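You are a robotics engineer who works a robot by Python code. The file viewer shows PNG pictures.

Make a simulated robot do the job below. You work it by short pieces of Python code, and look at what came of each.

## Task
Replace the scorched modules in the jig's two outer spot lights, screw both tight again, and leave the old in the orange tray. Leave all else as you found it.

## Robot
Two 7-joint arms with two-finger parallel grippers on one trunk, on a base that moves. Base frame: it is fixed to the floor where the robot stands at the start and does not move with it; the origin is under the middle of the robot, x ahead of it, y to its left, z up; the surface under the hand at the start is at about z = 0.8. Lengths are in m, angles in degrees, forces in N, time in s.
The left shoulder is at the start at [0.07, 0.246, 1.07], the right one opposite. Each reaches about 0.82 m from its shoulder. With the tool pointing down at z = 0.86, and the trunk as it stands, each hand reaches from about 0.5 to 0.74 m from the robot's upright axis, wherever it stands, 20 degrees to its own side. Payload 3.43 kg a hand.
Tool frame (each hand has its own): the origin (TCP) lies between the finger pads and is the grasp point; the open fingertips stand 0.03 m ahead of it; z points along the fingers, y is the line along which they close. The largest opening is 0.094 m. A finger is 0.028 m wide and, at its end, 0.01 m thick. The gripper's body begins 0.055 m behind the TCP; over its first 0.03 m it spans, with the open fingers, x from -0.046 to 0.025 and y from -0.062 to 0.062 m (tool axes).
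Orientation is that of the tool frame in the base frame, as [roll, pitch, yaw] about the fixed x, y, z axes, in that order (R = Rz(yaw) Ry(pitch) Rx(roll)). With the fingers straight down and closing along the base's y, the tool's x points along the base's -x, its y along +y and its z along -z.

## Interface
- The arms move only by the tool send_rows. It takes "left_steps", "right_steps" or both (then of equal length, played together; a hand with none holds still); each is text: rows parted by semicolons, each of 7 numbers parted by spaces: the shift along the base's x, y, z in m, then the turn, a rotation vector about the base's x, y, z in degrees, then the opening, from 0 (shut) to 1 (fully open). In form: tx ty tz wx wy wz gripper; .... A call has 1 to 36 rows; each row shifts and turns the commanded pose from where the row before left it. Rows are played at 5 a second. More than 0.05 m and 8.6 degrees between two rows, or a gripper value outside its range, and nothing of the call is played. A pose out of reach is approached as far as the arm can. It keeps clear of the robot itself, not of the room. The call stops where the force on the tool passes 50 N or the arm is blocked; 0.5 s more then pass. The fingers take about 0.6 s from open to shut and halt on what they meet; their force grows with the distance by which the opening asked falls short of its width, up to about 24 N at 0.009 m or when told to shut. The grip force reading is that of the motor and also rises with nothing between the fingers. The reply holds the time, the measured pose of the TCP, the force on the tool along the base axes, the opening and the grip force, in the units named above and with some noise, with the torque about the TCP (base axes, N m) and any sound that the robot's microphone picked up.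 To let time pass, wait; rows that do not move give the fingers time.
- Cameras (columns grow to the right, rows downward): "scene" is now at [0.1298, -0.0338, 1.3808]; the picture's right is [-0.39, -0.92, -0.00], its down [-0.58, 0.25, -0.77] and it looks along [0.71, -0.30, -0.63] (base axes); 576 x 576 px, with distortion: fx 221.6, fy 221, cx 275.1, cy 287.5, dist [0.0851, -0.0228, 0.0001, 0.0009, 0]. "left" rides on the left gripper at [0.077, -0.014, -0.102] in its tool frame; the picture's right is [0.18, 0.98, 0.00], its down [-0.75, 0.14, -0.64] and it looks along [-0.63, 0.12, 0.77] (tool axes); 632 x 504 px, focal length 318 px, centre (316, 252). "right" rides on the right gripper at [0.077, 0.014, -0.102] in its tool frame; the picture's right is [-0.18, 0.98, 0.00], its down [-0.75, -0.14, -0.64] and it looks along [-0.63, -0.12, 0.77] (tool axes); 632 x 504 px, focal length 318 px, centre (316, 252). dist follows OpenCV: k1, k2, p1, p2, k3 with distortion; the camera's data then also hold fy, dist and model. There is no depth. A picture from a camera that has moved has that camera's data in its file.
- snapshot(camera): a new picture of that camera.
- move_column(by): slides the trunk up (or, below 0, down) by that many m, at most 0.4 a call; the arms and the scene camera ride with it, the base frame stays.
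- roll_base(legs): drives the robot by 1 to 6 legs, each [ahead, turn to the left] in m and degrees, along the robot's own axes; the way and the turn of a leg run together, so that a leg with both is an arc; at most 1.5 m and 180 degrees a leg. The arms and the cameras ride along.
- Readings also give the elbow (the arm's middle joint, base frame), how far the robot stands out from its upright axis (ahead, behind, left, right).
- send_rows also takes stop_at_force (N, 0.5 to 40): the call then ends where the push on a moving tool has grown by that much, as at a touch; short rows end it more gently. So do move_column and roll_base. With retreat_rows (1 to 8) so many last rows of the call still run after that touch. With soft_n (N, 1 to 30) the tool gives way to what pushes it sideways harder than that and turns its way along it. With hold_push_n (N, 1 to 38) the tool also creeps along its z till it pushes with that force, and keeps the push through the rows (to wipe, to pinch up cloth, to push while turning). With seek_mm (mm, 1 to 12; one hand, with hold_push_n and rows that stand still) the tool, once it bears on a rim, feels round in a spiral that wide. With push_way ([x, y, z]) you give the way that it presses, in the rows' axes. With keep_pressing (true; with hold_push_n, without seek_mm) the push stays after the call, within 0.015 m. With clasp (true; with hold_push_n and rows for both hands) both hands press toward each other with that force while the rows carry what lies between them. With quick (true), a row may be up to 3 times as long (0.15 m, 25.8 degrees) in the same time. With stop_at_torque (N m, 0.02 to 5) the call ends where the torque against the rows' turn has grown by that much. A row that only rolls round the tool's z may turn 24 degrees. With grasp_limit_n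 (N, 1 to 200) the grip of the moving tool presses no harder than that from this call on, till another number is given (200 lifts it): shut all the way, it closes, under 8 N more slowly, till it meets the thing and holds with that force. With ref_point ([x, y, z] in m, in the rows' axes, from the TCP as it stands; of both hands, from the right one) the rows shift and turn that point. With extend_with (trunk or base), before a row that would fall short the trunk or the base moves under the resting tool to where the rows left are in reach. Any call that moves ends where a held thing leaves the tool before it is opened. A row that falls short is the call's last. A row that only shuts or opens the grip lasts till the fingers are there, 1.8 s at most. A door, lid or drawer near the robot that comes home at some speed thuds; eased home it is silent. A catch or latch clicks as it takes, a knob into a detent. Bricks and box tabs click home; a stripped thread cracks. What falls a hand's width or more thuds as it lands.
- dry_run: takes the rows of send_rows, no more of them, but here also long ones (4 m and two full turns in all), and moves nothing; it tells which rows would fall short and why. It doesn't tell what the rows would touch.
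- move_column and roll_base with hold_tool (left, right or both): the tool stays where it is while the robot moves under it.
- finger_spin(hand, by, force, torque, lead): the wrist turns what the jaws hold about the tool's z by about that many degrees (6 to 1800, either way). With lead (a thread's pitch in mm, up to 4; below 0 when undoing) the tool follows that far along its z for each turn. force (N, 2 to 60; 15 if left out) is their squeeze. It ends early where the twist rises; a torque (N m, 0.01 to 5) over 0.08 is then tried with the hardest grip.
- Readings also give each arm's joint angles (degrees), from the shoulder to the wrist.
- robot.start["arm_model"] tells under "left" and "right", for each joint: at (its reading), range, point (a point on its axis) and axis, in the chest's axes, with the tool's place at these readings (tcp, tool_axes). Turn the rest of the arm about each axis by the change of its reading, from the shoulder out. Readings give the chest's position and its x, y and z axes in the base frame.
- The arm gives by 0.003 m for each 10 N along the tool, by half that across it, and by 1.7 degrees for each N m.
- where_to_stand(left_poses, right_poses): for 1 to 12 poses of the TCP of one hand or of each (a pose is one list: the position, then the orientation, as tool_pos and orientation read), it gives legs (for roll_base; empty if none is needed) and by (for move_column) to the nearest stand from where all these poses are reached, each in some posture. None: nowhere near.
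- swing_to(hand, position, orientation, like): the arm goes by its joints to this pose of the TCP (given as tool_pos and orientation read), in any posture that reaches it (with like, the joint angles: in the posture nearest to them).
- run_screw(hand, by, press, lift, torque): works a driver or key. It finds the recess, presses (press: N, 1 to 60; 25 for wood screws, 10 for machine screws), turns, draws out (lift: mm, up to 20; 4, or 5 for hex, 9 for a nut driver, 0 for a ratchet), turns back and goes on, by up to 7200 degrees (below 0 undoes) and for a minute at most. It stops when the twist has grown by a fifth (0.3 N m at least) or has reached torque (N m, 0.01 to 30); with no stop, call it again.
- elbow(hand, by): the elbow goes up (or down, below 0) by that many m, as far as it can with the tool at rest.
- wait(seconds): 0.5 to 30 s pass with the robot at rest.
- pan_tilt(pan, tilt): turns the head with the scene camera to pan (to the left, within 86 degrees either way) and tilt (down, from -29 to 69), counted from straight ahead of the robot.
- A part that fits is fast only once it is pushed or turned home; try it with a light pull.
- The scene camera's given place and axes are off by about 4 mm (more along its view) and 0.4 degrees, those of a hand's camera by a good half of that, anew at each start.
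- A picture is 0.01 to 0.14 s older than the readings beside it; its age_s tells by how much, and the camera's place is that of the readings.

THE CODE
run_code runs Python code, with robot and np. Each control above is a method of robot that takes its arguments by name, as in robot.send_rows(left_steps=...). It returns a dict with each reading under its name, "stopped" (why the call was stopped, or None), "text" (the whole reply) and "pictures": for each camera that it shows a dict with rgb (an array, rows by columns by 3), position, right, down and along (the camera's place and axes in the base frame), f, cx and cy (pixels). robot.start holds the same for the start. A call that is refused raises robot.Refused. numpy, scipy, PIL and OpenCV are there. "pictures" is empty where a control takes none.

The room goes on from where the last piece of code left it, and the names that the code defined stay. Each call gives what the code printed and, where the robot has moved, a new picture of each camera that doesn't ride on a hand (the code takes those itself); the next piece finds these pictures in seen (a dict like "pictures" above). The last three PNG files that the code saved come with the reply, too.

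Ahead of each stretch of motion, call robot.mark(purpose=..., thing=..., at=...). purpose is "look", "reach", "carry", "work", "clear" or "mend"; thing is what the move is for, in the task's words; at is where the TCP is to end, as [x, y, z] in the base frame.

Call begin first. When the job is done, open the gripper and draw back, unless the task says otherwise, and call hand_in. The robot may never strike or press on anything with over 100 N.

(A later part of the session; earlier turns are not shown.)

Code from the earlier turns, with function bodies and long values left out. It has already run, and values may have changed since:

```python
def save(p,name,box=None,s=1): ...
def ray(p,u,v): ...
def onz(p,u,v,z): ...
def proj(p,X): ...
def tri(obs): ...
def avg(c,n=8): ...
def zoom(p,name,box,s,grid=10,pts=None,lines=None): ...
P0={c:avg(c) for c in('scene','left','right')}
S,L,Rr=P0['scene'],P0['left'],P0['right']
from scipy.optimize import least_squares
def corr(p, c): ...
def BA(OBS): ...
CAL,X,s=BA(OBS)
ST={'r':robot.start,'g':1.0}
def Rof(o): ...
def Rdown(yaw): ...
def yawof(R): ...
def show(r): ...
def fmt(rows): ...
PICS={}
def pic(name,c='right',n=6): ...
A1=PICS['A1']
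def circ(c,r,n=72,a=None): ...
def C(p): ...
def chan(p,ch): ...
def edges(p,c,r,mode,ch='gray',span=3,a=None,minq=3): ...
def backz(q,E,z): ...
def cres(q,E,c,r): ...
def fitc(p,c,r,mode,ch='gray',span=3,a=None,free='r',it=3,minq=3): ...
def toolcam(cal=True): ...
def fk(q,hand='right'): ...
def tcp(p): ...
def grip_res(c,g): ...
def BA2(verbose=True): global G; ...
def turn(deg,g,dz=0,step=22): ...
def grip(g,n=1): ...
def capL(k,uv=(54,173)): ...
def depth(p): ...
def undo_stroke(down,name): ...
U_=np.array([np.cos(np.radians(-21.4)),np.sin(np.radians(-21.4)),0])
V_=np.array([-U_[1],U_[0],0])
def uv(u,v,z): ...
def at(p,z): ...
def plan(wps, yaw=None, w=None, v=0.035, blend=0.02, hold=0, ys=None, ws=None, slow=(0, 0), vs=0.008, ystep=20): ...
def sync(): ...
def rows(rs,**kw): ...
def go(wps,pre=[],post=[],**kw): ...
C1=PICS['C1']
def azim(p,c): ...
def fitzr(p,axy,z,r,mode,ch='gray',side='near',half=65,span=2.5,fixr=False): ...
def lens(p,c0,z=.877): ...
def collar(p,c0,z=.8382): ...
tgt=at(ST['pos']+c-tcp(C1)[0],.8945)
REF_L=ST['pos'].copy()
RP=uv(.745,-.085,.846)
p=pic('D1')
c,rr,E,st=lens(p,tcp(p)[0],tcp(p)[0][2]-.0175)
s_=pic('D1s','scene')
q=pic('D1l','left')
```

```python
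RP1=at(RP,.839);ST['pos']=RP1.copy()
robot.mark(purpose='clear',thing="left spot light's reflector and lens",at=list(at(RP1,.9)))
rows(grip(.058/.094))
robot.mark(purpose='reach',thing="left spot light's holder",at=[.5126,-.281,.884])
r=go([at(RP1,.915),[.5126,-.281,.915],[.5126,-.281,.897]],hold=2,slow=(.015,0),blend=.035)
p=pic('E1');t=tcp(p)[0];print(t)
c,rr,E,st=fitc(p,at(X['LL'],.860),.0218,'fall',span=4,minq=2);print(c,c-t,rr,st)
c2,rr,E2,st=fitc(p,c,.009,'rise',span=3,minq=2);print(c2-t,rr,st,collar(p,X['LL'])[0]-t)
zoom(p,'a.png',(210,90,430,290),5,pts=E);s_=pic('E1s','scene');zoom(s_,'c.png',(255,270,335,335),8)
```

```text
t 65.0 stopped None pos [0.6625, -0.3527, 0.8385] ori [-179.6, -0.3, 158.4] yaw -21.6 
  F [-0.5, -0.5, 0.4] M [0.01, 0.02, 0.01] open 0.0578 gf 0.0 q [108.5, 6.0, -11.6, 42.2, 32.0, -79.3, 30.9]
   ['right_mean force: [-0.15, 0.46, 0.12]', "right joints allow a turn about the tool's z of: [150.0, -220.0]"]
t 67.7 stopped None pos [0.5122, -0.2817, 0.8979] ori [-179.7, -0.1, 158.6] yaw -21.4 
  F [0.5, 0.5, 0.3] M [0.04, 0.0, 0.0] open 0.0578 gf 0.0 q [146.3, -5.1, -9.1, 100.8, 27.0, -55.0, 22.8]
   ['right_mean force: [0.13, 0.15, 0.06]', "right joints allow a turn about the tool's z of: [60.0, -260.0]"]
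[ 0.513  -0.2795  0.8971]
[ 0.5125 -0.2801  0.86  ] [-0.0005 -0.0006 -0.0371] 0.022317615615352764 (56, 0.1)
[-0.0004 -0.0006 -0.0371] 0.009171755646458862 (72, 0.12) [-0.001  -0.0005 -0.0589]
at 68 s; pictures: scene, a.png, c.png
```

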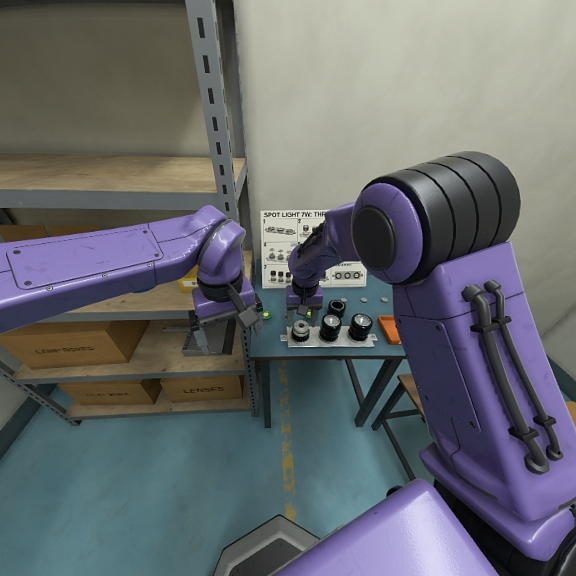

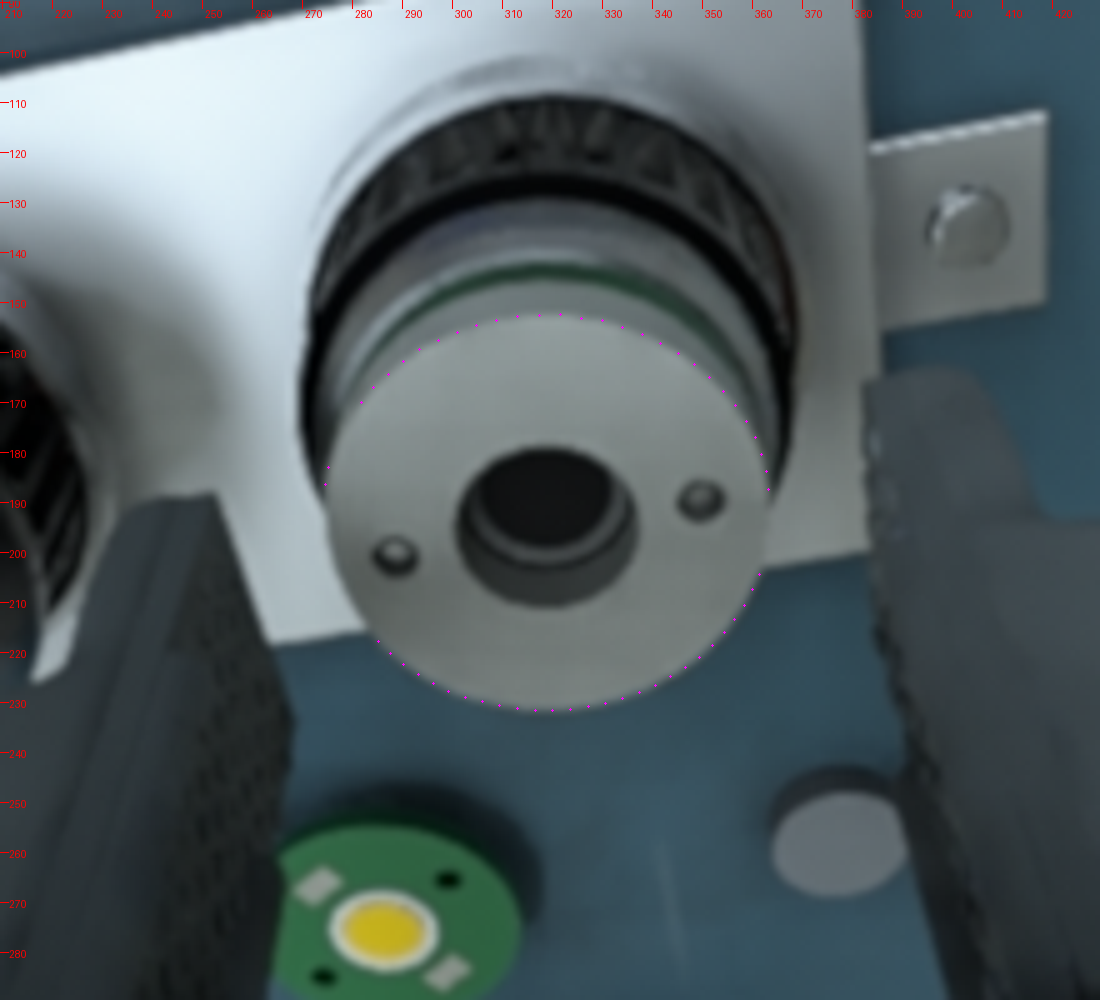

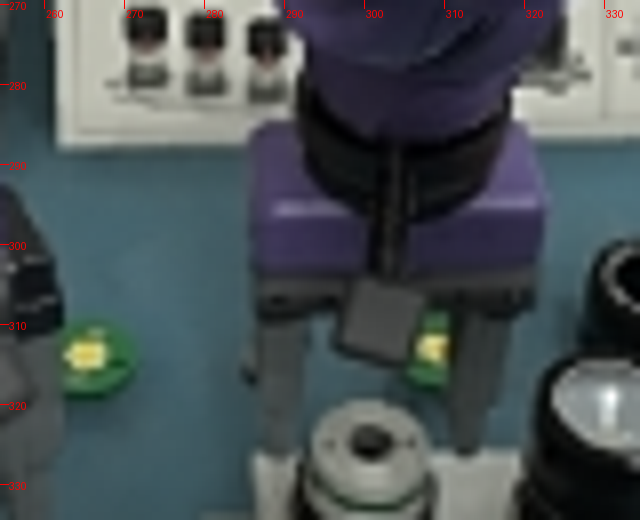

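```python
E1=PICS['E1'];D1=PICS['D1'];Dl=PICS['D1l']
def hole(p,u,v,z,r=.0022,ch='gray'):
    c,rr,E,st=fitc(p,onz(C(p),u,v,z),r,'rise',ch,span=1.5,minq=1);return c,rr,proj(C(p),c)[0]
def pair(a,b):
    d=a-b;return dict(mid=(a+b)/2,d=round(np.linalg.norm(d),5),ang=round(np.degrees(np.arctan2(d[1],d[0])),2))
for z in(.859,.860,.861):
    a=hole(E1,349.7,189.5,z);b=hole(E1,288.5,200.8,z);print(z,pair(a[0],b[0]),a[1],b[1])
    a=hole(Dl,87.3,169.5,z);b=hole(Dl,50.5,153.6,z);c,rr,E,st=fitc(Dl,at(X['LL'],z),.022,'fall',span=3);print('   left',pair(a[0],b[0]),a[1],b[1],c,rr)
for z in(.811,.812,.813):
    a=hole(D1,212.7,8.5,z);b=hole(D1,166.7,84.3,z);c,rr,E,st=fitc(D1,at(X['m2'],z),.022,'fall','gr',span=6,minq=2);print(z,pair(a[0],b[0]),a[1],b[1],c,rr,st)
    a=hole(E1,299,265.3,z);b=hole(E1,274.2,284.7,z);print('   E1',pair(a[0],b[0]),a[1],b[1])
```

```text
0.859 {'mid': array([ 0.5128, -0.2803,  0.859 ]), 'd': np.float64(0.03141), 'ang': np.float64(69.74)} 0.0023484744097795832 0.0023883599404108803
   left {'mid': array([ 0.5128, -0.2827,  0.859 ]), 'd': np.float64(0.03105), 'ang': np.float64(69.57)} 0.0023526275528846083 0.0022506157794725565 [ 0.513  -0.2827  0.859 ] 0.022263131420394554
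0.86 {'mid': array([ 0.5123, -0.28  ,  0.86  ]), 'd': np.float64(0.03119), 'ang': np.float64(69.74)} 0.0023323385600923755 0.0023710961895721723
   left {'mid': array([ 0.5122, -0.282 ,  0.86  ]), 'd': np.float64(0.03094), 'ang': np.float64(69.56)} 0.0023440736797894434 0.002241921013254865 [ 0.5124 -0.282   0.86  ] 0.022187297590594613
0.861 {'mid': array([ 0.5118, -0.2797,  0.861 ]), 'd': np.float64(0.03097), 'ang': np.float64(69.74)} 0.002316161895707012 0.0023547456191602588
   left {'mid': array([ 0.5116, -0.2813,  0.861 ]), 'd': np.float64(0.03083), 'ang': np.float64(69.56)} 0.002335821260067605 0.002236646126627195 [ 0.5118 -0.2813  0.861 ] 0.022106454895460474
0.811 {'mid': array([ 0.5842, -0.3582,  0.811 ]), 'd': np.float64(0.03145), 'ang': np.float64(103.69)} 0.0023190546178838175 0.0023463527373961957 [ 0.5842 -0.3581  0.811 ] 0.02254611352664134 (48, 0.25)
   E1 {'mid': array([ 0.5859, -0.3572,  0.811 ]), 'd': np.float64(0.03134), 'ang': np.float64(103.51)} 0.0016828686189466983 0.0018245971744208825
0.812 {'mid': array([ 0.5843, -0.3578,  0.812 ]), 'd': np.float64(0.03121), 'ang': np.float64(103.69)} 0.0023017835410138864 0.0023285842480192296 [ 0.5843 -0.3578  0.812 ] 0.0223694864179503 (48, 0.25)
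   E1 {'mid': array([ 0.5852, -0.3565,  0.812 ]), 'd': np.float64(0.03117), 'ang': np.float64(103.51)} 0.0016743162227366329 0.00181691942131405
0.813 {'mid': array([ 0.5844, -0.3574,  0.813 ]), 'd': np.float64(0.03097), 'ang': np.float64(103.69)} 0.0022841260065998114 0.0023109347745081214 [ 0.5844 -0.3574  0.813 ] 0.022205168857325597 (48, 0.25)
   E1 {'mid': array([ 0.5845, -0.3559,  0.813 ]), 'd': np.float64(0.03101), 'ang': np.float64(103.51)} 0.001666328473609395 0.0018065493533442132
at 68 s; pictures: none, as the robot has not moved
```

```python
HOL_L=at(ST['pos']+[-.0006,-.0004,0],.8835)
r=go([HOL_L],v=.008,w=.054,post=grip(0,3),grasp_limit_n=7)
p=pic('E2');t=tcp(p)[0];c,rr,E,st=fitc(p,at(X['LL'],.8605),.00914,'rise',span=4,minq=2,free='z');print(t,c-t,st)
robot.mark(purpose='carry',thing="left spot light's holder",at=list(at(X['p0'],.84)))
r=go([at(HOL_L,.908)],v=.012,slow=(.01,0),vs=.004,hold=1)
p=pic('E3');t=tcp(p)[0];c,rr,E,st=fitc(p,t-[0,0,.0235],.00914,'rise',span=4,minq=1,free='z');print(t,c-t,st)
zoom(p,'a.png',(210,90,430,290),5);q=pic('E3l','left');zoom(q,'b.png',(0,90,150,230),7)
```

```text
t 70.1 stopped None pos [0.5112, -0.2831, 0.8835] ori [-179.7, -0.2, 158.6] yaw -21.4 
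  F [-0.2, 0.1, -0.5] M [-0.01, 0.03, 0.0] open 0.0434 gf 6.2 q [144.7, -4.8, -9.1, 101.0, 26.5, -52.9, 21.9]
   ['right_mean force: [-0.07, -0.41, 0.54]', "right joints allow a turn about the tool's z of: [60.0, -260.0]"]
[ 0.5119 -0.2817  0.8839] [-0.0001  0.0005 -0.022 ] (72, 0.13)
t 71.7 stopped None pos [0.5128, -0.282, 0.9073] ori [-179.7, -0.1, 158.6] yaw -21.4 
  F [0.5, -0.4, 0.3] M [0.03, -0.02, -0.01] open 0.0434 gf 6.2 q [147.6, -5.9, -9.8, 100.8, 28.4, -56.9, 22.6]
   ["right joints allow a turn about the tool's z of: [60.0, -260.0]"]
[ 0.5134 -0.2818  0.9089] [-0.0006  0.0007 -0.0212] (72, 0.13)
at 72 s; pictures: scene, a.png, b.png
```

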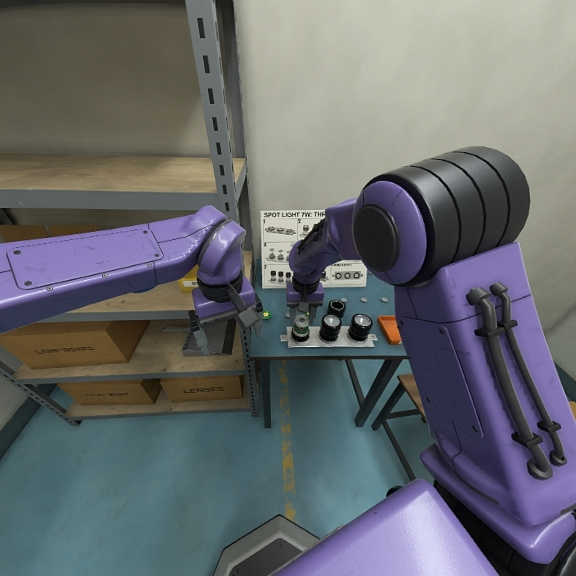

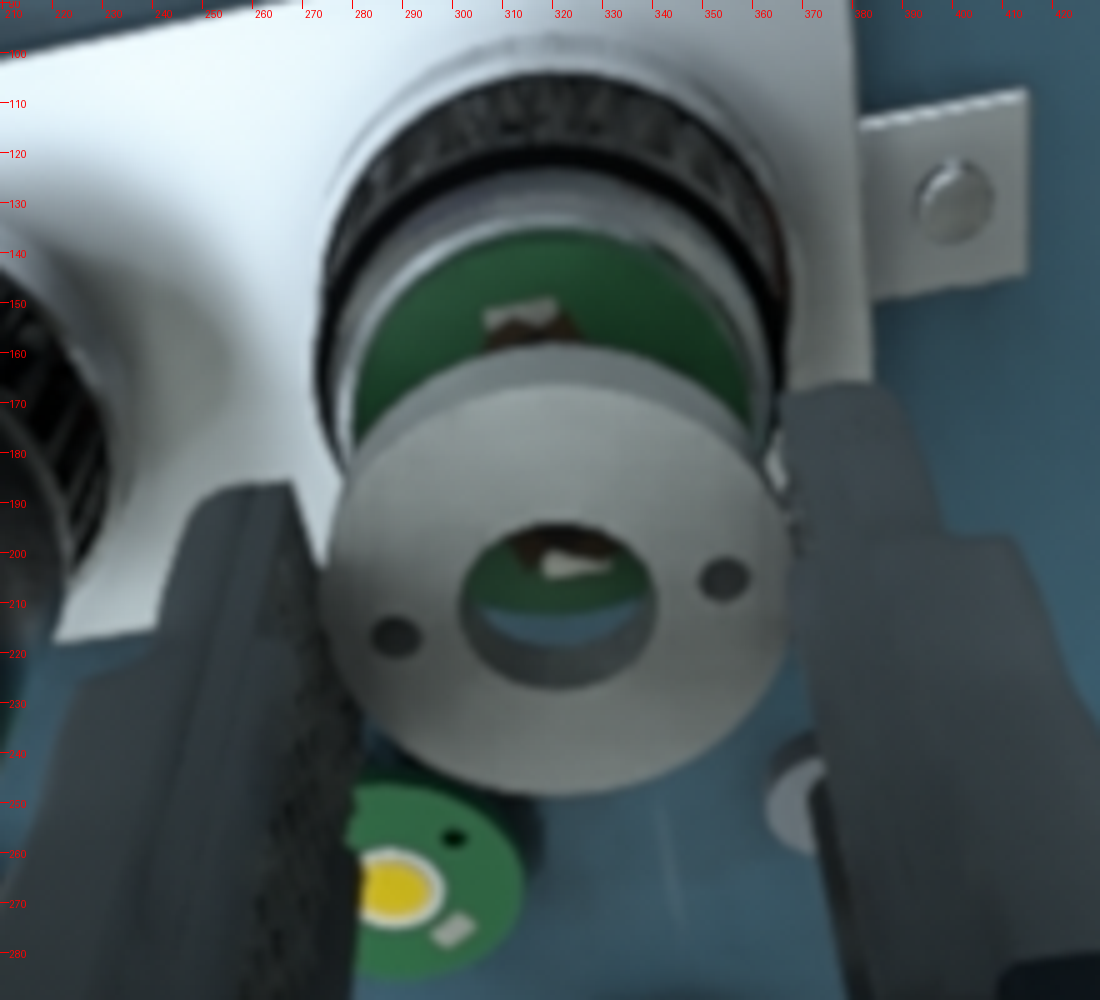

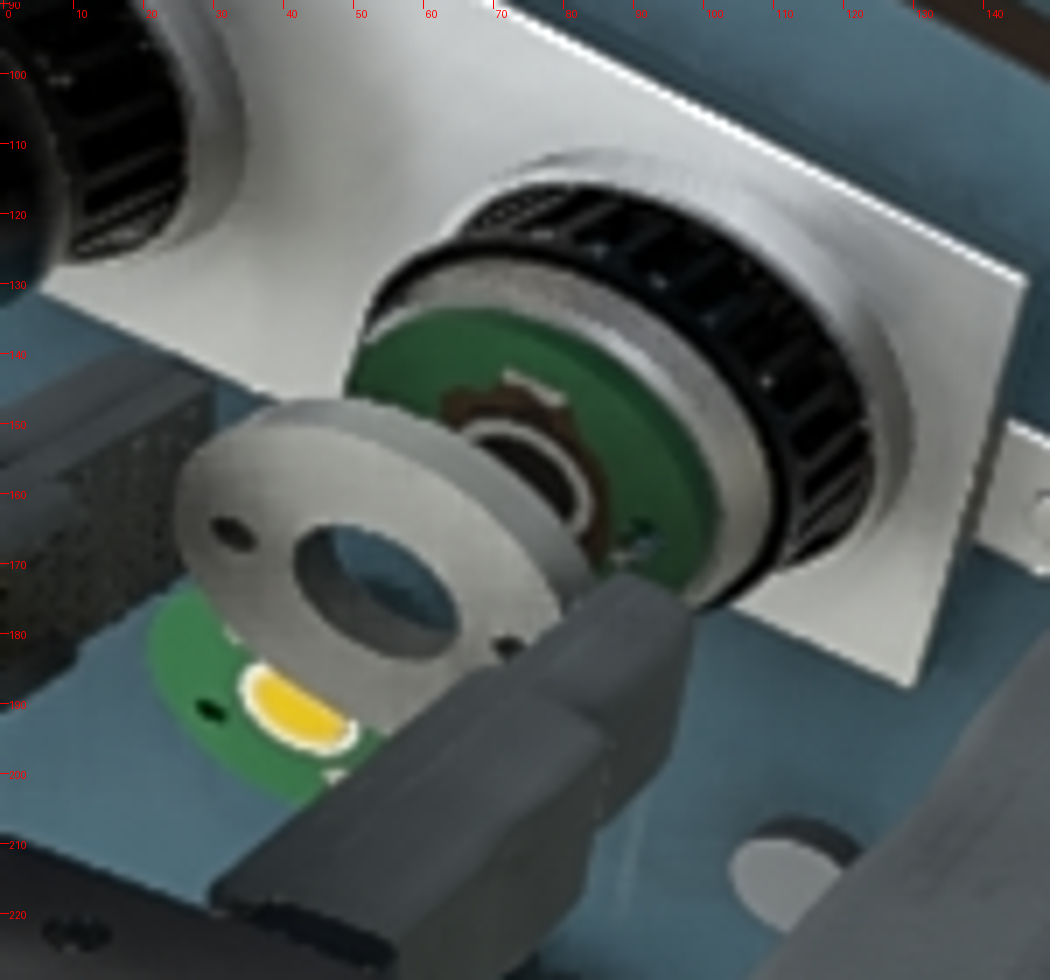

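```python
HP=np.array([.6118,-.2884,.844])
r=go([at(HP,.91),HP],v=.03,blend=.03)
r=rows([[0,0,-.001,0,0,0,0]]*9,stop_at_force=1.8)
p=pic('F1');t=tcp(p)[0];print(t)
save(p,'a.png',s=2);q=pic('F1l','left');zoom(q,'b.png',(10,100,150,240),7)
```

```text
t 73.9 stopped None pos [0.6112, -0.29, 0.8445] ori [-179.7, -0.2, 158.6] yaw -21.4 
  F [-0.7, -0.4, -0.8] M [0.01, 0.01, 0.0] open 0.0434 gf 6.3 q [123.6, -2.2, -10.0, 70.3, 28.8, -64.0, 28.3]
   ["right joints allow a turn about the tool's z of: [150.0, -240.0]"]
t 76.3 stopped stopped in row 9 (right hand): the force on the tool changed by as much as was asked; the commanded pose now lies on the row's line, as far along as the tool got pos [0.6117, -0.2889, 0.8386] ori [-179.7, -0.3, 158.4] yaw -21.6 
  F [0.0, 0.7, -0.3] M [0.0, -0.01, 0.04] open 0.0434 gf 6.4 q [122.8, -2.1, -10.0, 70.1, 28.6, -63.3, 28.1]
   ["right joints allow a turn about the tool's z of: [150.0, -240.0]", "stopped in row 9 (right hand): the force on the tool changed by as much as was asked; the commanded pose now lies on the row's line, as far along as the tool got"]
[ 0.611  -0.289   0.8392]
at 76 s; pictures: scene, a.png, b.png
```

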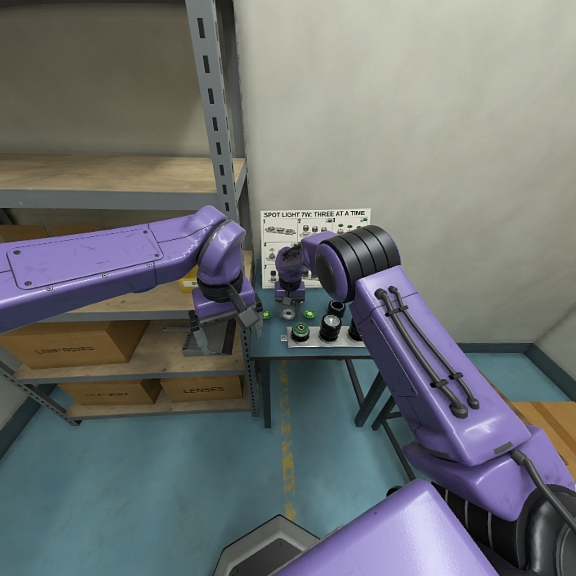

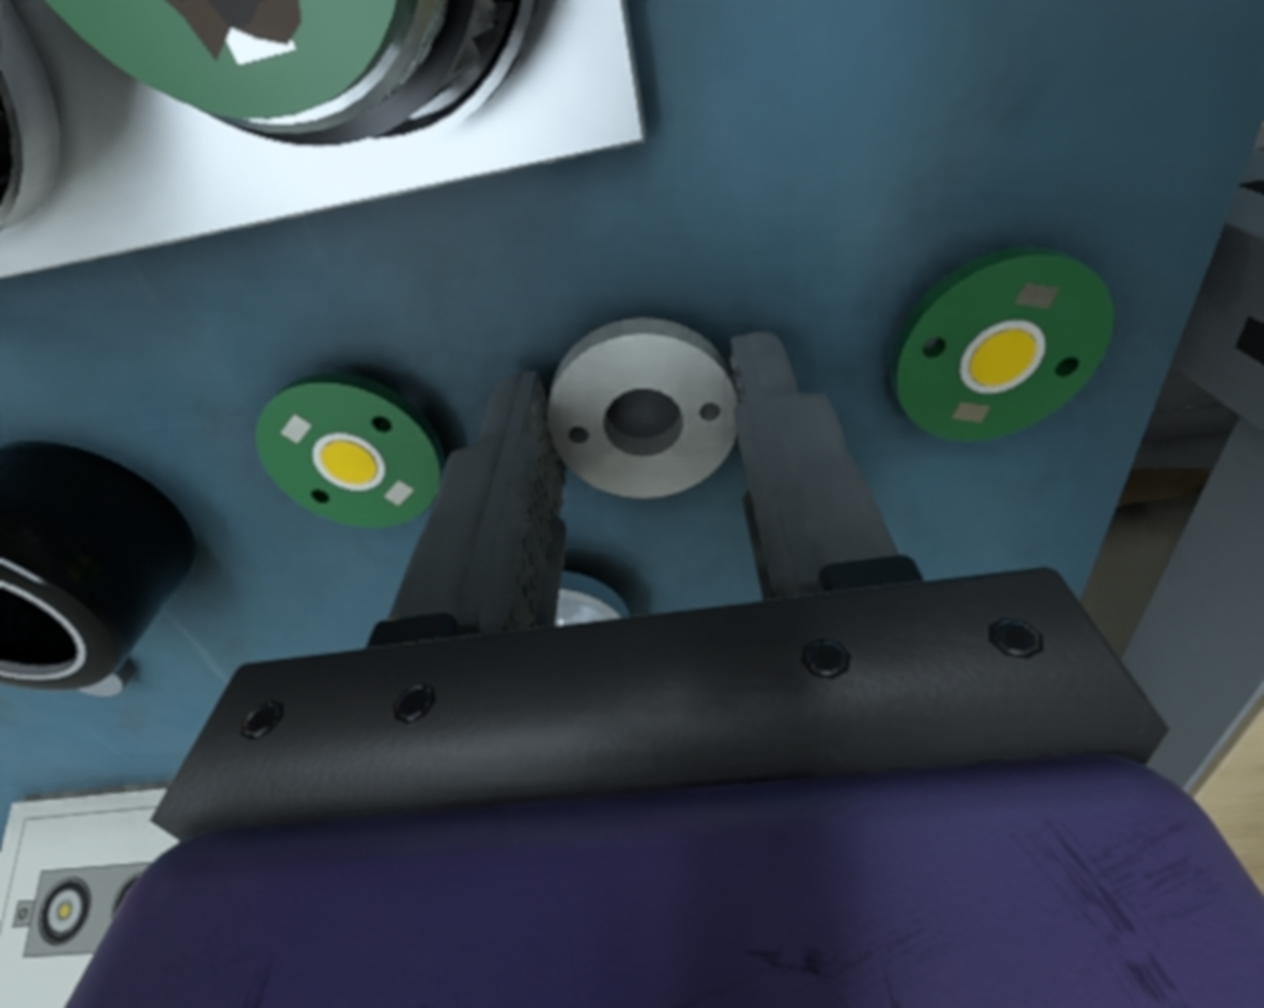

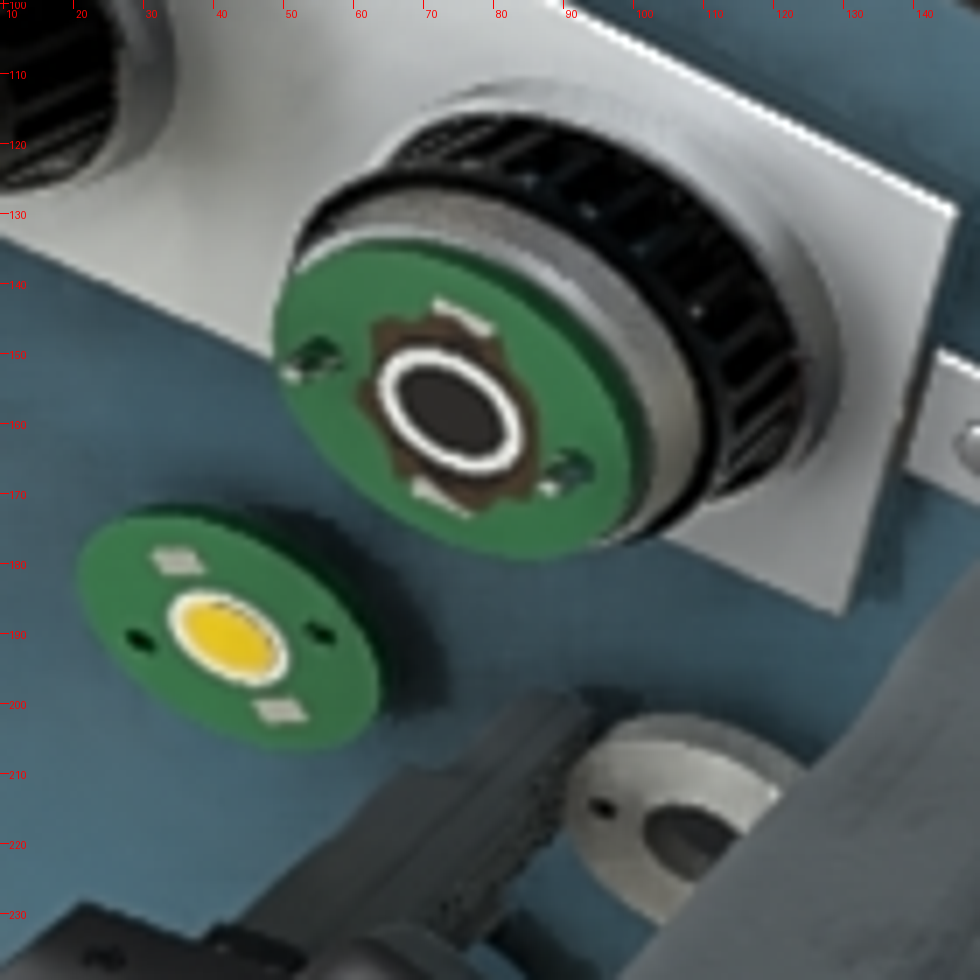

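```python
F1=PICS['F1'];Fl=PICS['F1l']
print('post',fitc(Dl,X['p0'],.011,'fall',span=3,a=np.arange(-150,20,5))[:2])
print('holder',fitc(Fl,at(X['p0'],.8165),.022,'fall',span=3,a=np.arange(-140,-30,4))[:2],hole(Fl,95.5,215,.8165)[0]+.0155*V_)
a=hole(F1,533.5,183,.8125);b=hole(F1,467,173.5,.8125);M1=pair(a[0],b[0]);print(M1,a[1],b[1])
a=hole(F1,190.7,211.7,.8125);b=hole(F1,159.7,248,.8125);M2=pair(a[0],b[0]);print(M2)
def tuv(p):return np.array([p@U_,p@V_,p[2]])
print('m1',tuv(M1['mid']))
print('table left edge',tuv(onz(C(F1),612,112,.8)),tuv(onz(C(F1),541,305,.8)))
for k,uvs in(('A1',[(527,190),(535,169),(559,189),(589,214),(625,246)]),):
    pass
Sx=C(P0['scene'])
for u,v in((240,215),(233,150),(217,20),(222,215),(214,150),(190,20)):
    o,d=ray(Sx,u,v);print(u,v,np.degrees(np.arctan2(d[1],d[0])),tuv(o+d*(.66-o@U_)/(d@U_)))
save(PICS['E1'],'a.png',s=2)
```

```text
post (array([ 0.6111, -0.287 ,  0.8079]), np.float64(0.010959025860226557))
holder (array([ 0.6112, -0.287 ,  0.8165]), np.float64(0.022681348333082777)) [ 0.6113 -0.288   0.8165]
{'mid': array([ 0.6406, -0.2133,  0.8125]), 'd': np.float64(0.03141), 'ang': np.float64(49.56)} 0.0023098735362755266 0.0023456160296700646
{'mid': array([ 0.5839, -0.3591,  0.8125]), 'd': np.float64(0.03153), 'ang': np.float64(103.56)}
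m1 [0.6743 0.0351 0.8125]
table left edge [0.6582 0.0826 0.8   ] [0.7845 0.085  0.8   ]
240 215 -13.772703542847246 [0.66   0.086  1.1723]
233 150 -13.779699036609875 [0.66   0.0859 1.3025]
217 20 -13.475010098829365 [0.66   0.0888 1.463 ]
222 215 -9.26996120793442 [0.66   0.1288 1.1723]
214 150 -9.823364385895493 [0.66   0.1235 1.3021]
190 20 -9.286140358689702 [0.66   0.1287 1.4624]
at 76 s; pictures: a.png
```

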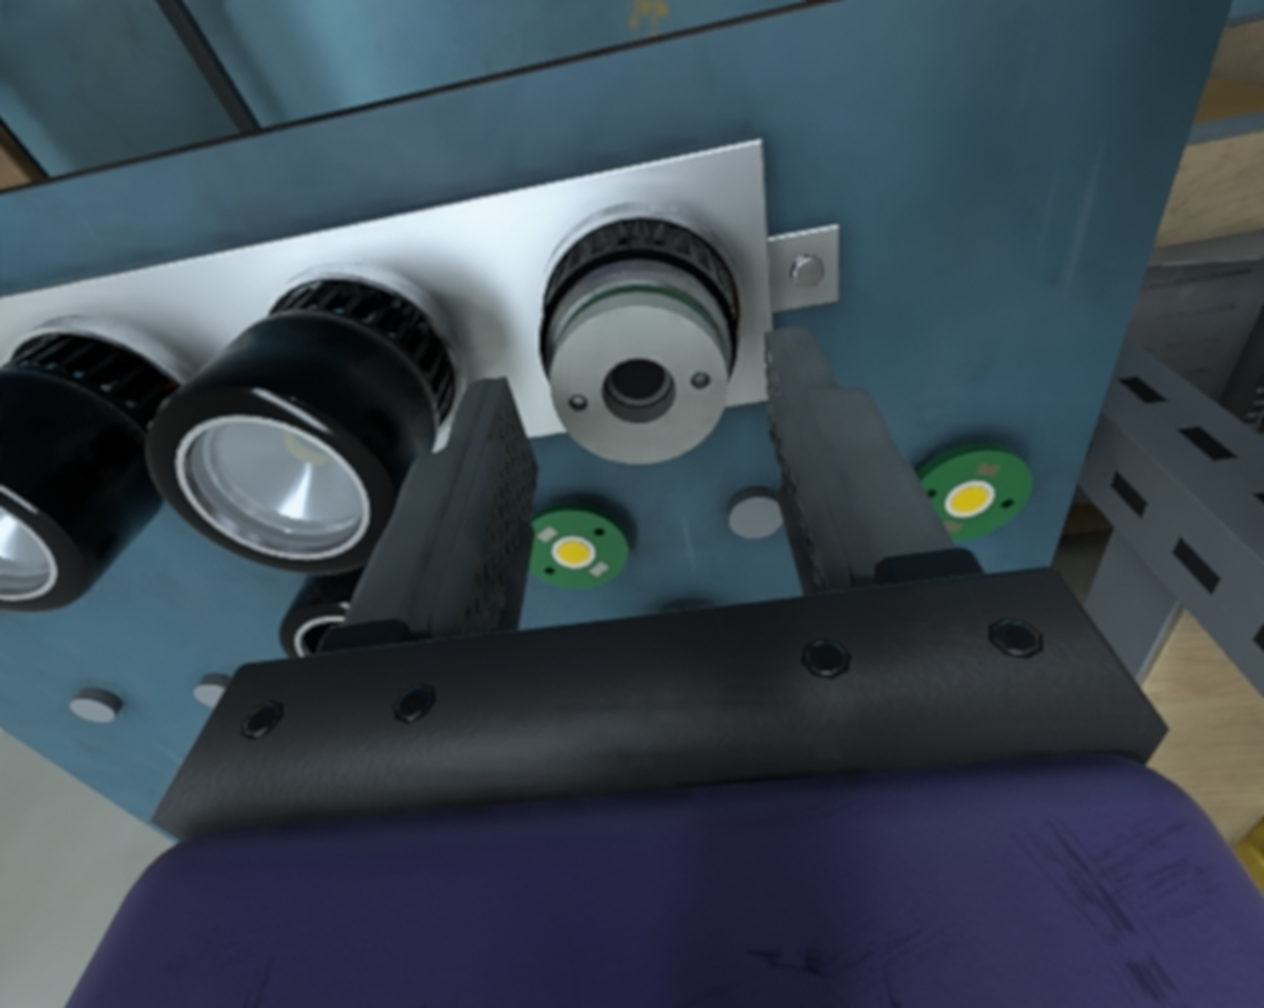

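```python
def inter(obs):
    A=[];b=[]
    for p,u,v in obs:
        o,d=ray(C(p),u,v);n=np.array([-d[1],d[0]]);n/=np.linalg.norm(n);A.append(n);b.append(n@o[:2])
    x=np.linalg.lstsq(np.array(A),np.array(b),rcond=None)[0];return tuv(at(x,0)),np.array(A)@x-b
print('corner',inter([(E1,552,208),(E1,631,275),(A1,516,172),(A1,631,284),(F1,615,110)]))
print('far edge',inter([(E1,543,240),(E1,631,350),(A1,631,350),(F1,587,183),(F1,631,218),(S,240,215),(S,233,150)]))
print('left edge',inter([(E1,564,170),(E1,631,220),(S,222,215),(S,190,20)]))
HP1=at(HP,.8387);ST['pos']=HP1.copy();ST['yaw']=-21.4
robot.mark(purpose='clear',thing="left spot light's holder",at=list(at(HP1,.9)))
rows(grip(.055/.094))
robot.mark(purpose='reach',thing="left spot light's scorched module",at=[.5122,-.281,.879])
r=go([at(HP1,.912),[.5122,-.281,.912],[.5122,-.281,.888]],hold=2,slow=(.012,0),blend=.025)
p=pic('G1');t=tcp(p)[0];print(t)
def board(p,c0,r=.0222):
    y=yawof(tcp(p)[1]);return fitc(p,c0,r,'fall','gr',span=4,a=y-10+np.arange(-100,101,4),minq=1)
c,rr,E,st=board(p,at(X['LL'],.8525));print(c,c-t,rr,st)
c2,rr,E2,st=fitc(p,c+[0,0,.001],.0072,'ridge',span=3,minq=2);print(c2-t,rr,st,collar(p,X['LL'])[0]-t)
zoom(p,'a.png',(210,90,430,290),5,pts=E)
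print('mod bottom',fitzr(Fl,[.5122,-.2817],.8485,.0222,'fall',half=55,fixr=True),'top',fitzr(Fl,[.5122,-.2817],.8525,.0222,'fall','gr',half=70,side='far',fixr=True),fitzr(Fl,[.5122,-.2817],.8485,.0222,'rise',half=55,fixr=True))
```

```text
corner (array([0.666 , 0.0992, 0.    ]), array([ 0.0016, -0.0014, -0.0011,  0.0009,  0.0001]))
far edge (array([0.6966, 0.0917, 0.    ]), array([-0.0041, -0.0005, -0.0011,  0.0017,  0.0026,  0.0008,  0.0009]))
left edge (array([0.6608, 0.1289, 0.    ]), array([ 0.    , -0.    , -0.0001,  0.0001]))
t 76.8 stopped None pos [0.6118, -0.2889, 0.8384] ori [-179.6, -0.2, 158.5] yaw -21.5 
  F [-0.2, 0.0, 1.1] M [0.03, 0.03, -0.03] open 0.0551 gf 0.0 q [122.8, -2.1, -10.0, 70.0, 28.6, -63.3, 28.1]
   ['right_mean force: [0.11, 0.03, 0.17]', "right joints allow a turn about the tool's z of: [150.0, -240.0]"]
t 78.9 stopped None pos [0.5125, -0.2816, 0.8865] ori [-179.8, -0.1, 158.4] yaw -21.6 
  F [-0.5, 0.7, 0.6] M [0.03, -0.02, 0.01] open 0.0551 gf 0.2 q [145.2, -4.6, -8.7, 101.0, 26.0, -53.3, 22.6]
   ['right_mean force: [0.01, -0.1, -0.67]', "right joints allow a turn about the tool's z of: [70.0, -260.0]"]
[ 0.5124 -0.2805  0.8871]
[ 0.5119 -0.2813  0.8525] [-0.0005 -0.0008 -0.0346] 0.022007105355014905 (37, 0.27)
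[-0.0008 -0.0006 -0.0336] 0.007790815520936262 (72, 0.06) [-0.0006 -0.0009 -0.0489]
mod bottom (np.float64(0.8521), np.float64(0.0222), 28, np.float64(0.21)) top (np.float64(0.8518), np.float64(0.0222), 36, np.float64(0.3)) (np.float64(0.8466), np.float64(0.0222), 28, np.float64(0.27))
at 79 s; pictures: scene, a.png
```

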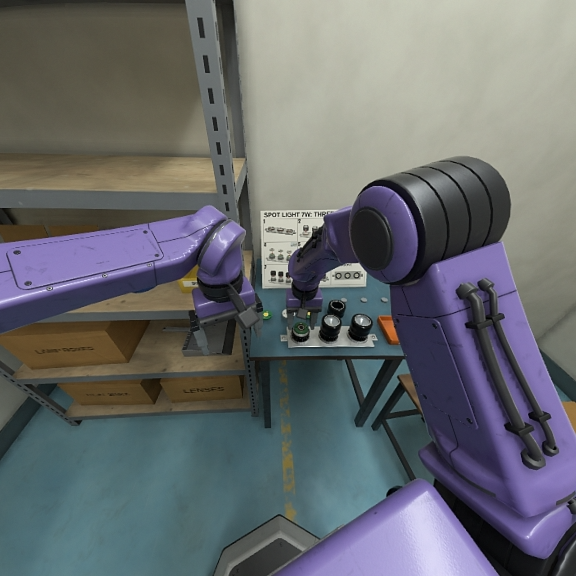

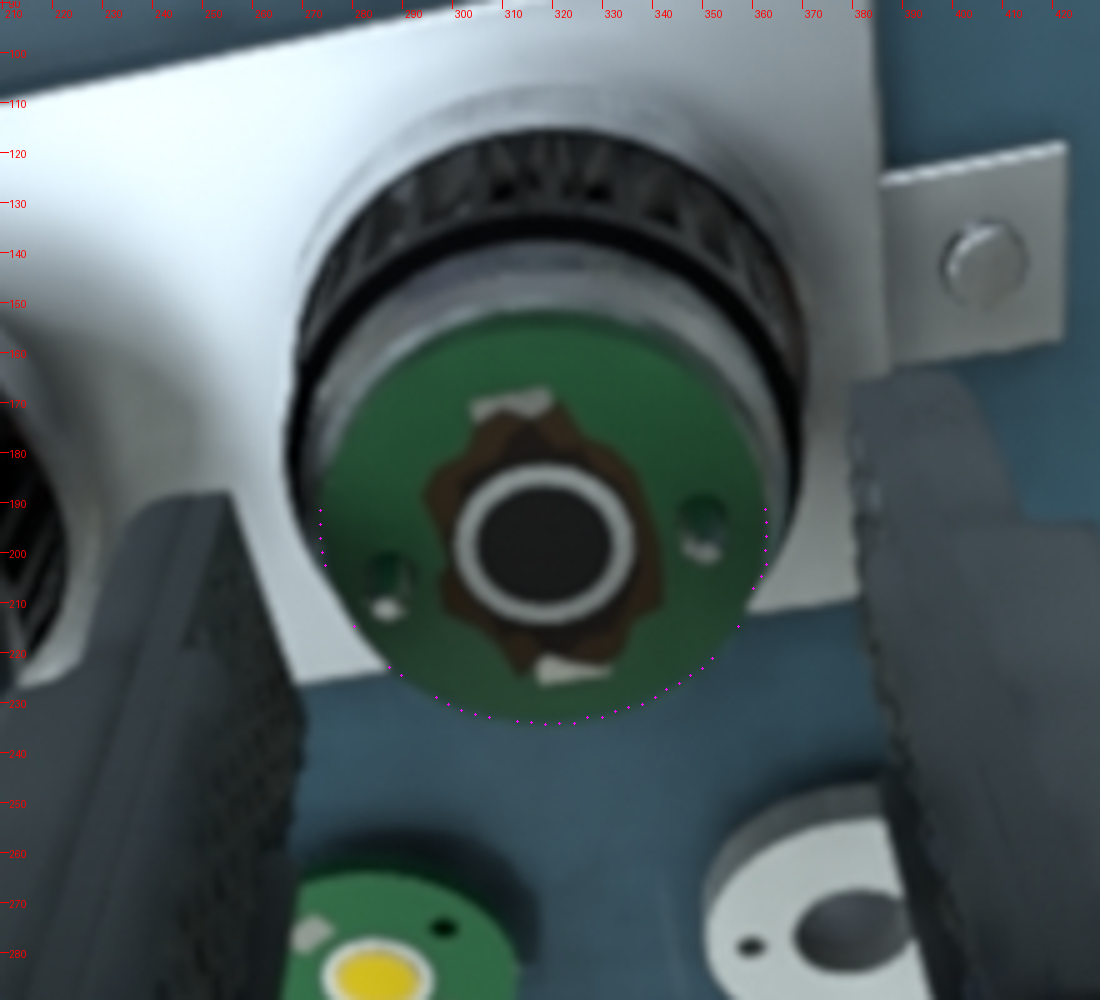

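```python
MOD_L=at(ST['pos']+[-.0005,-.0007,0],.8815)
r=go([MOD_L],v=.006,w=.048)
r=rows([[0,0,-.001,0,0,0,ST['g']]]*5+grip(ST['g'],2),stop_at_force=2)
p=pic('G2');t=tcp(p)[0];print(t)
c2,rr,E2,st=fitc(p,at(X['LL'],.8535),.00779,'ridge',span=4,minq=2,free='z');print(c2-t,rr,st,collar(p,X['LL'])[0]-t)
zoom(p,'a.png',(210,90,430,290),5);q=pic('G2l','left');zoom(q,'b.png',(0,90,150,230),7)
```

```text
t 79.8 stopped None pos [0.5131, -0.283, 0.8806] ori [-179.8, -0.2, 158.4] yaw -21.6 
  F [0.6, 0.9, 0.5] M [-0.01, -0.01, 0.06] open 0.0491 gf 0.0 q [144.3, -4.4, -8.7, 101.0, 25.8, -52.3, 22.2]
   ["right joints allow a turn about the tool's z of: [70.0, -260.0]"]
t 81.3 stopped None pos [0.5117, -0.2815, 0.876] ori [-179.8, -0.2, 158.4] yaw -21.6 
  F [-0.2, 0.0, -0.7] M [-0.01, -0.01, 0.01] open 0.0491 gf 0.0 q [143.7, -4.3, -8.7, 100.9, 25.7, -51.7, 21.9]
   ['right_mean force: [0.0, 0.0, 0.11]', "right joints allow a turn about the tool's z of: [70.0, -260.0]"]
[ 0.5125 -0.2811  0.8762]
[-0.0007  0.0007 -0.0225] 0.00779 (72, 0.06) [-0.0004  0.0004 -0.038 ]
at 81 s; pictures: scene, a.png, b.png
```

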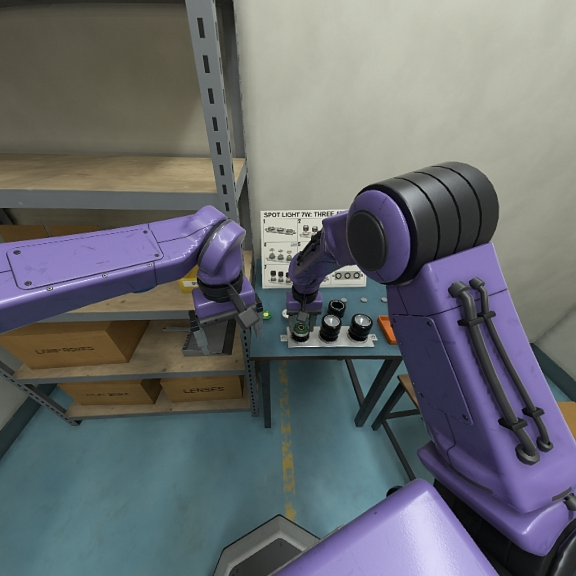

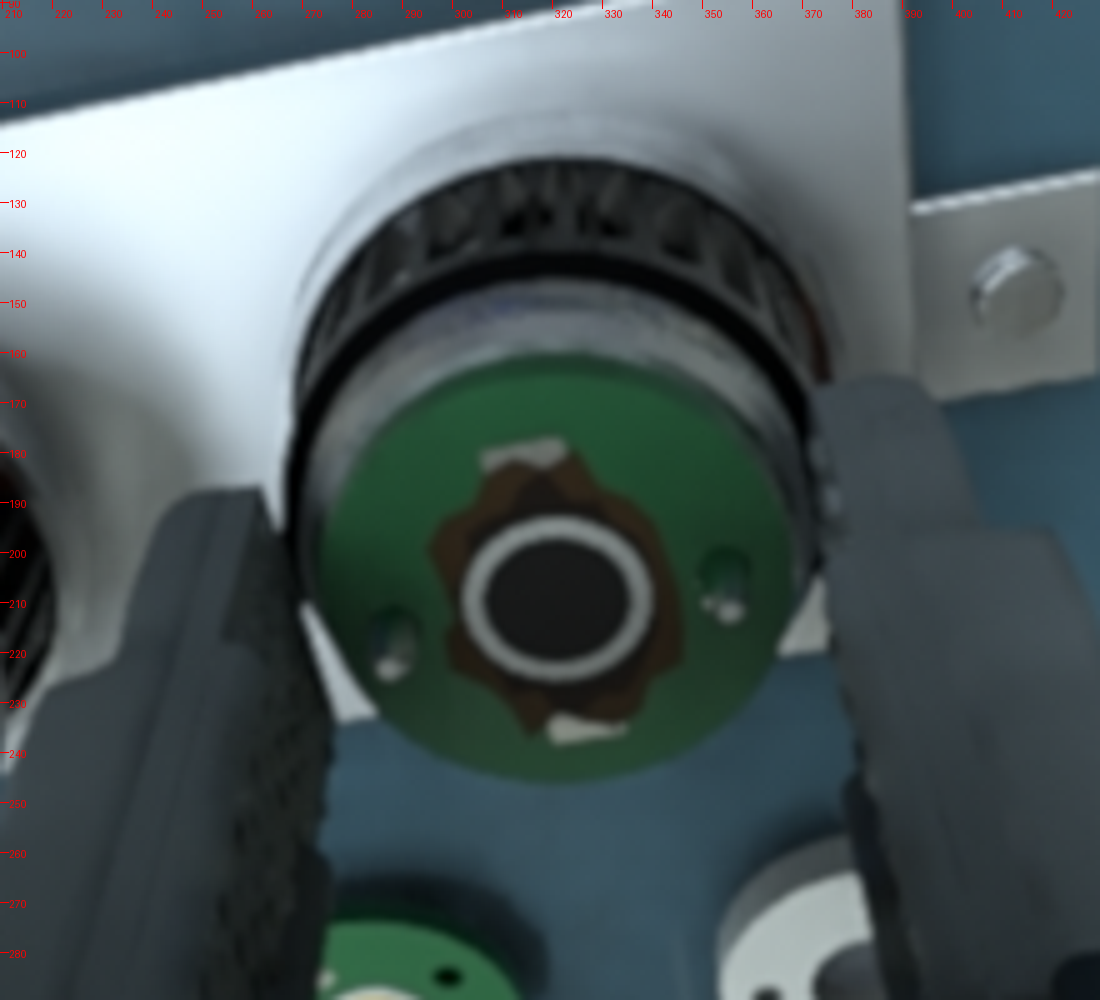

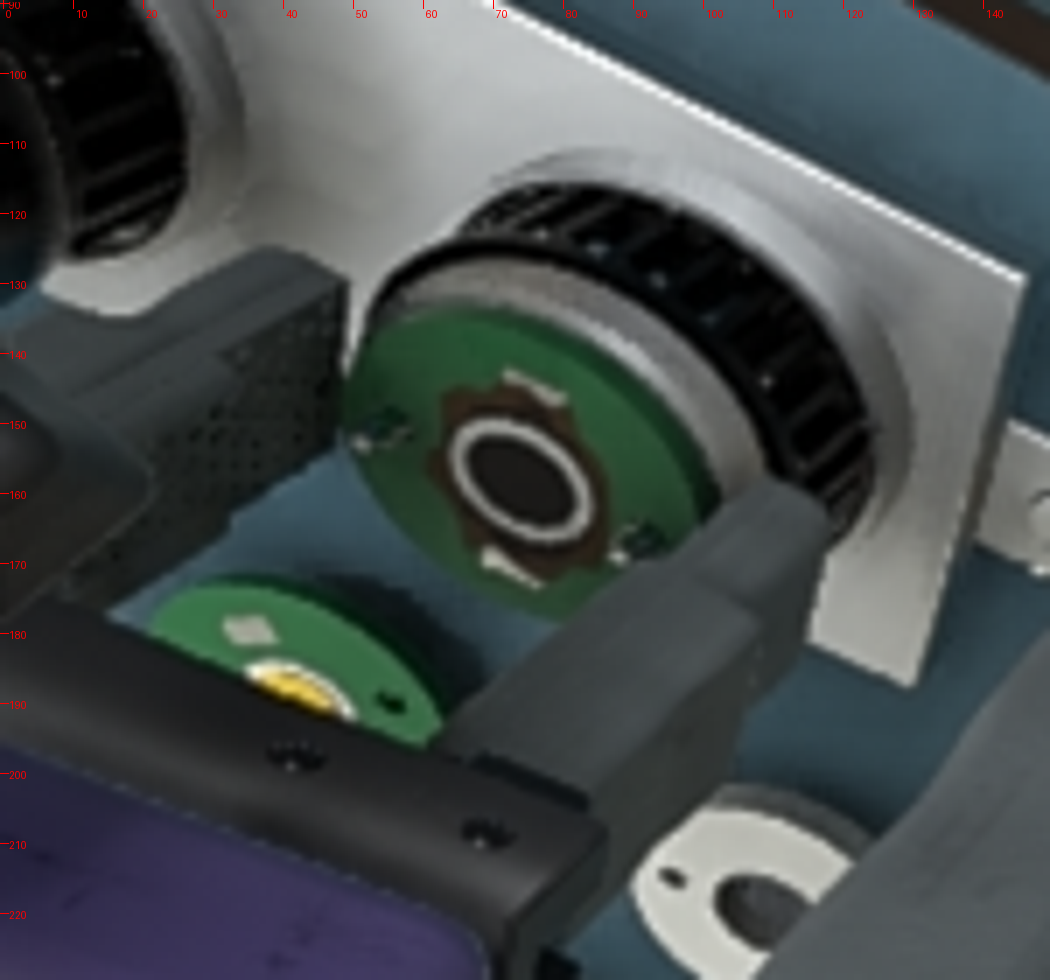

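```python
r=rows([[-.0003,.0003,.0016,0,0,0,ST['g']]]+grip(ST['g'])+grip(0,3),grasp_limit_n=10)
MOD_L=ST['pos'].copy()
p=pic('G3');t=tcp(p)[0];c2,rr,E2,st=fitc(p,at(X['LL'],.8535),.00779,'ridge',span=4,minq=2,free='z');print(t,c2-t,rr,st)
if r['right_opening']<.0455 and r['right_opening']>.039:
    robot.mark(purpose='carry',thing="left spot light's scorched module",at=[.43,-.61,.836])
    r=go([at(MOD_L,.905)],v=.012,slow=(.012,0),vs=.004,hold=1)
    p=pic('G4');t=tcp(p)[0];c2,rr,E2,st=fitc(p,t-[0,0,.024],.00779,'ridge',span=4,minq=2,free='z');print(t,c2-t,rr,st)
zoom(p,'a.png',(210,90,430,290),4);q=pic('G4l','left');zoom(q,'b.png',(0,90,150,230),6)
zoom(Rr,'c.png',(160,100,300,220),7)
for a,b in(((378,315.5),(274,207)),((432.5,338.5),(171,110)),((415,315),(176,192)),((389.5,339),(283,130))):print(tuv(tri([(C(S),*a),(C(Rr),*b)])[0]))
```

```text
t 82.9 stopped None pos [0.5122, -0.2821, 0.8787] ori [-179.9, -0.1, 158.4] yaw -21.6 
  F [0.0, 0.2, 3.0] M [0.03, -0.01, 0.02] open 0.0433 gf 8.4 q [144.1, -4.3, -8.7, 101.1, 25.7, -51.8, 22.0]
   ['right_mean force: [0.01, 0.07, 1.68]', "right joints allow a turn about the tool's z of: [70.0, -260.0]"]
[ 0.512  -0.2807  0.8787] [ 0.      0.0004 -0.0251] 0.00779 (72, 0.05)
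t 84.5 stopped None pos [0.5101, -0.2816, 0.9048] ori [-179.9, -0.1, 158.4] yaw -21.6 
  F [0.2, 1.1, 0.4] M [0.01, 0.0, -0.02] open 0.0433 gf 8.2 q [147.4, -4.5, -8.8, 101.0, 26.2, -55.9, 23.7]
   ["right joints allow a turn about the tool's z of: [60.0, -260.0]"]
[ 0.5118 -0.282   0.9046] [-0.      0.0004 -0.0251] 0.00779 (72, 0.05)
[ 0.6461 -0.3428  0.8278]
[ 0.5461 -0.461   0.8326]
[ 0.654  -0.4706  0.8191]
[ 0.5484 -0.3419  0.8254]
at 85 s; pictures: scene, a.png, b.png, c.png
```

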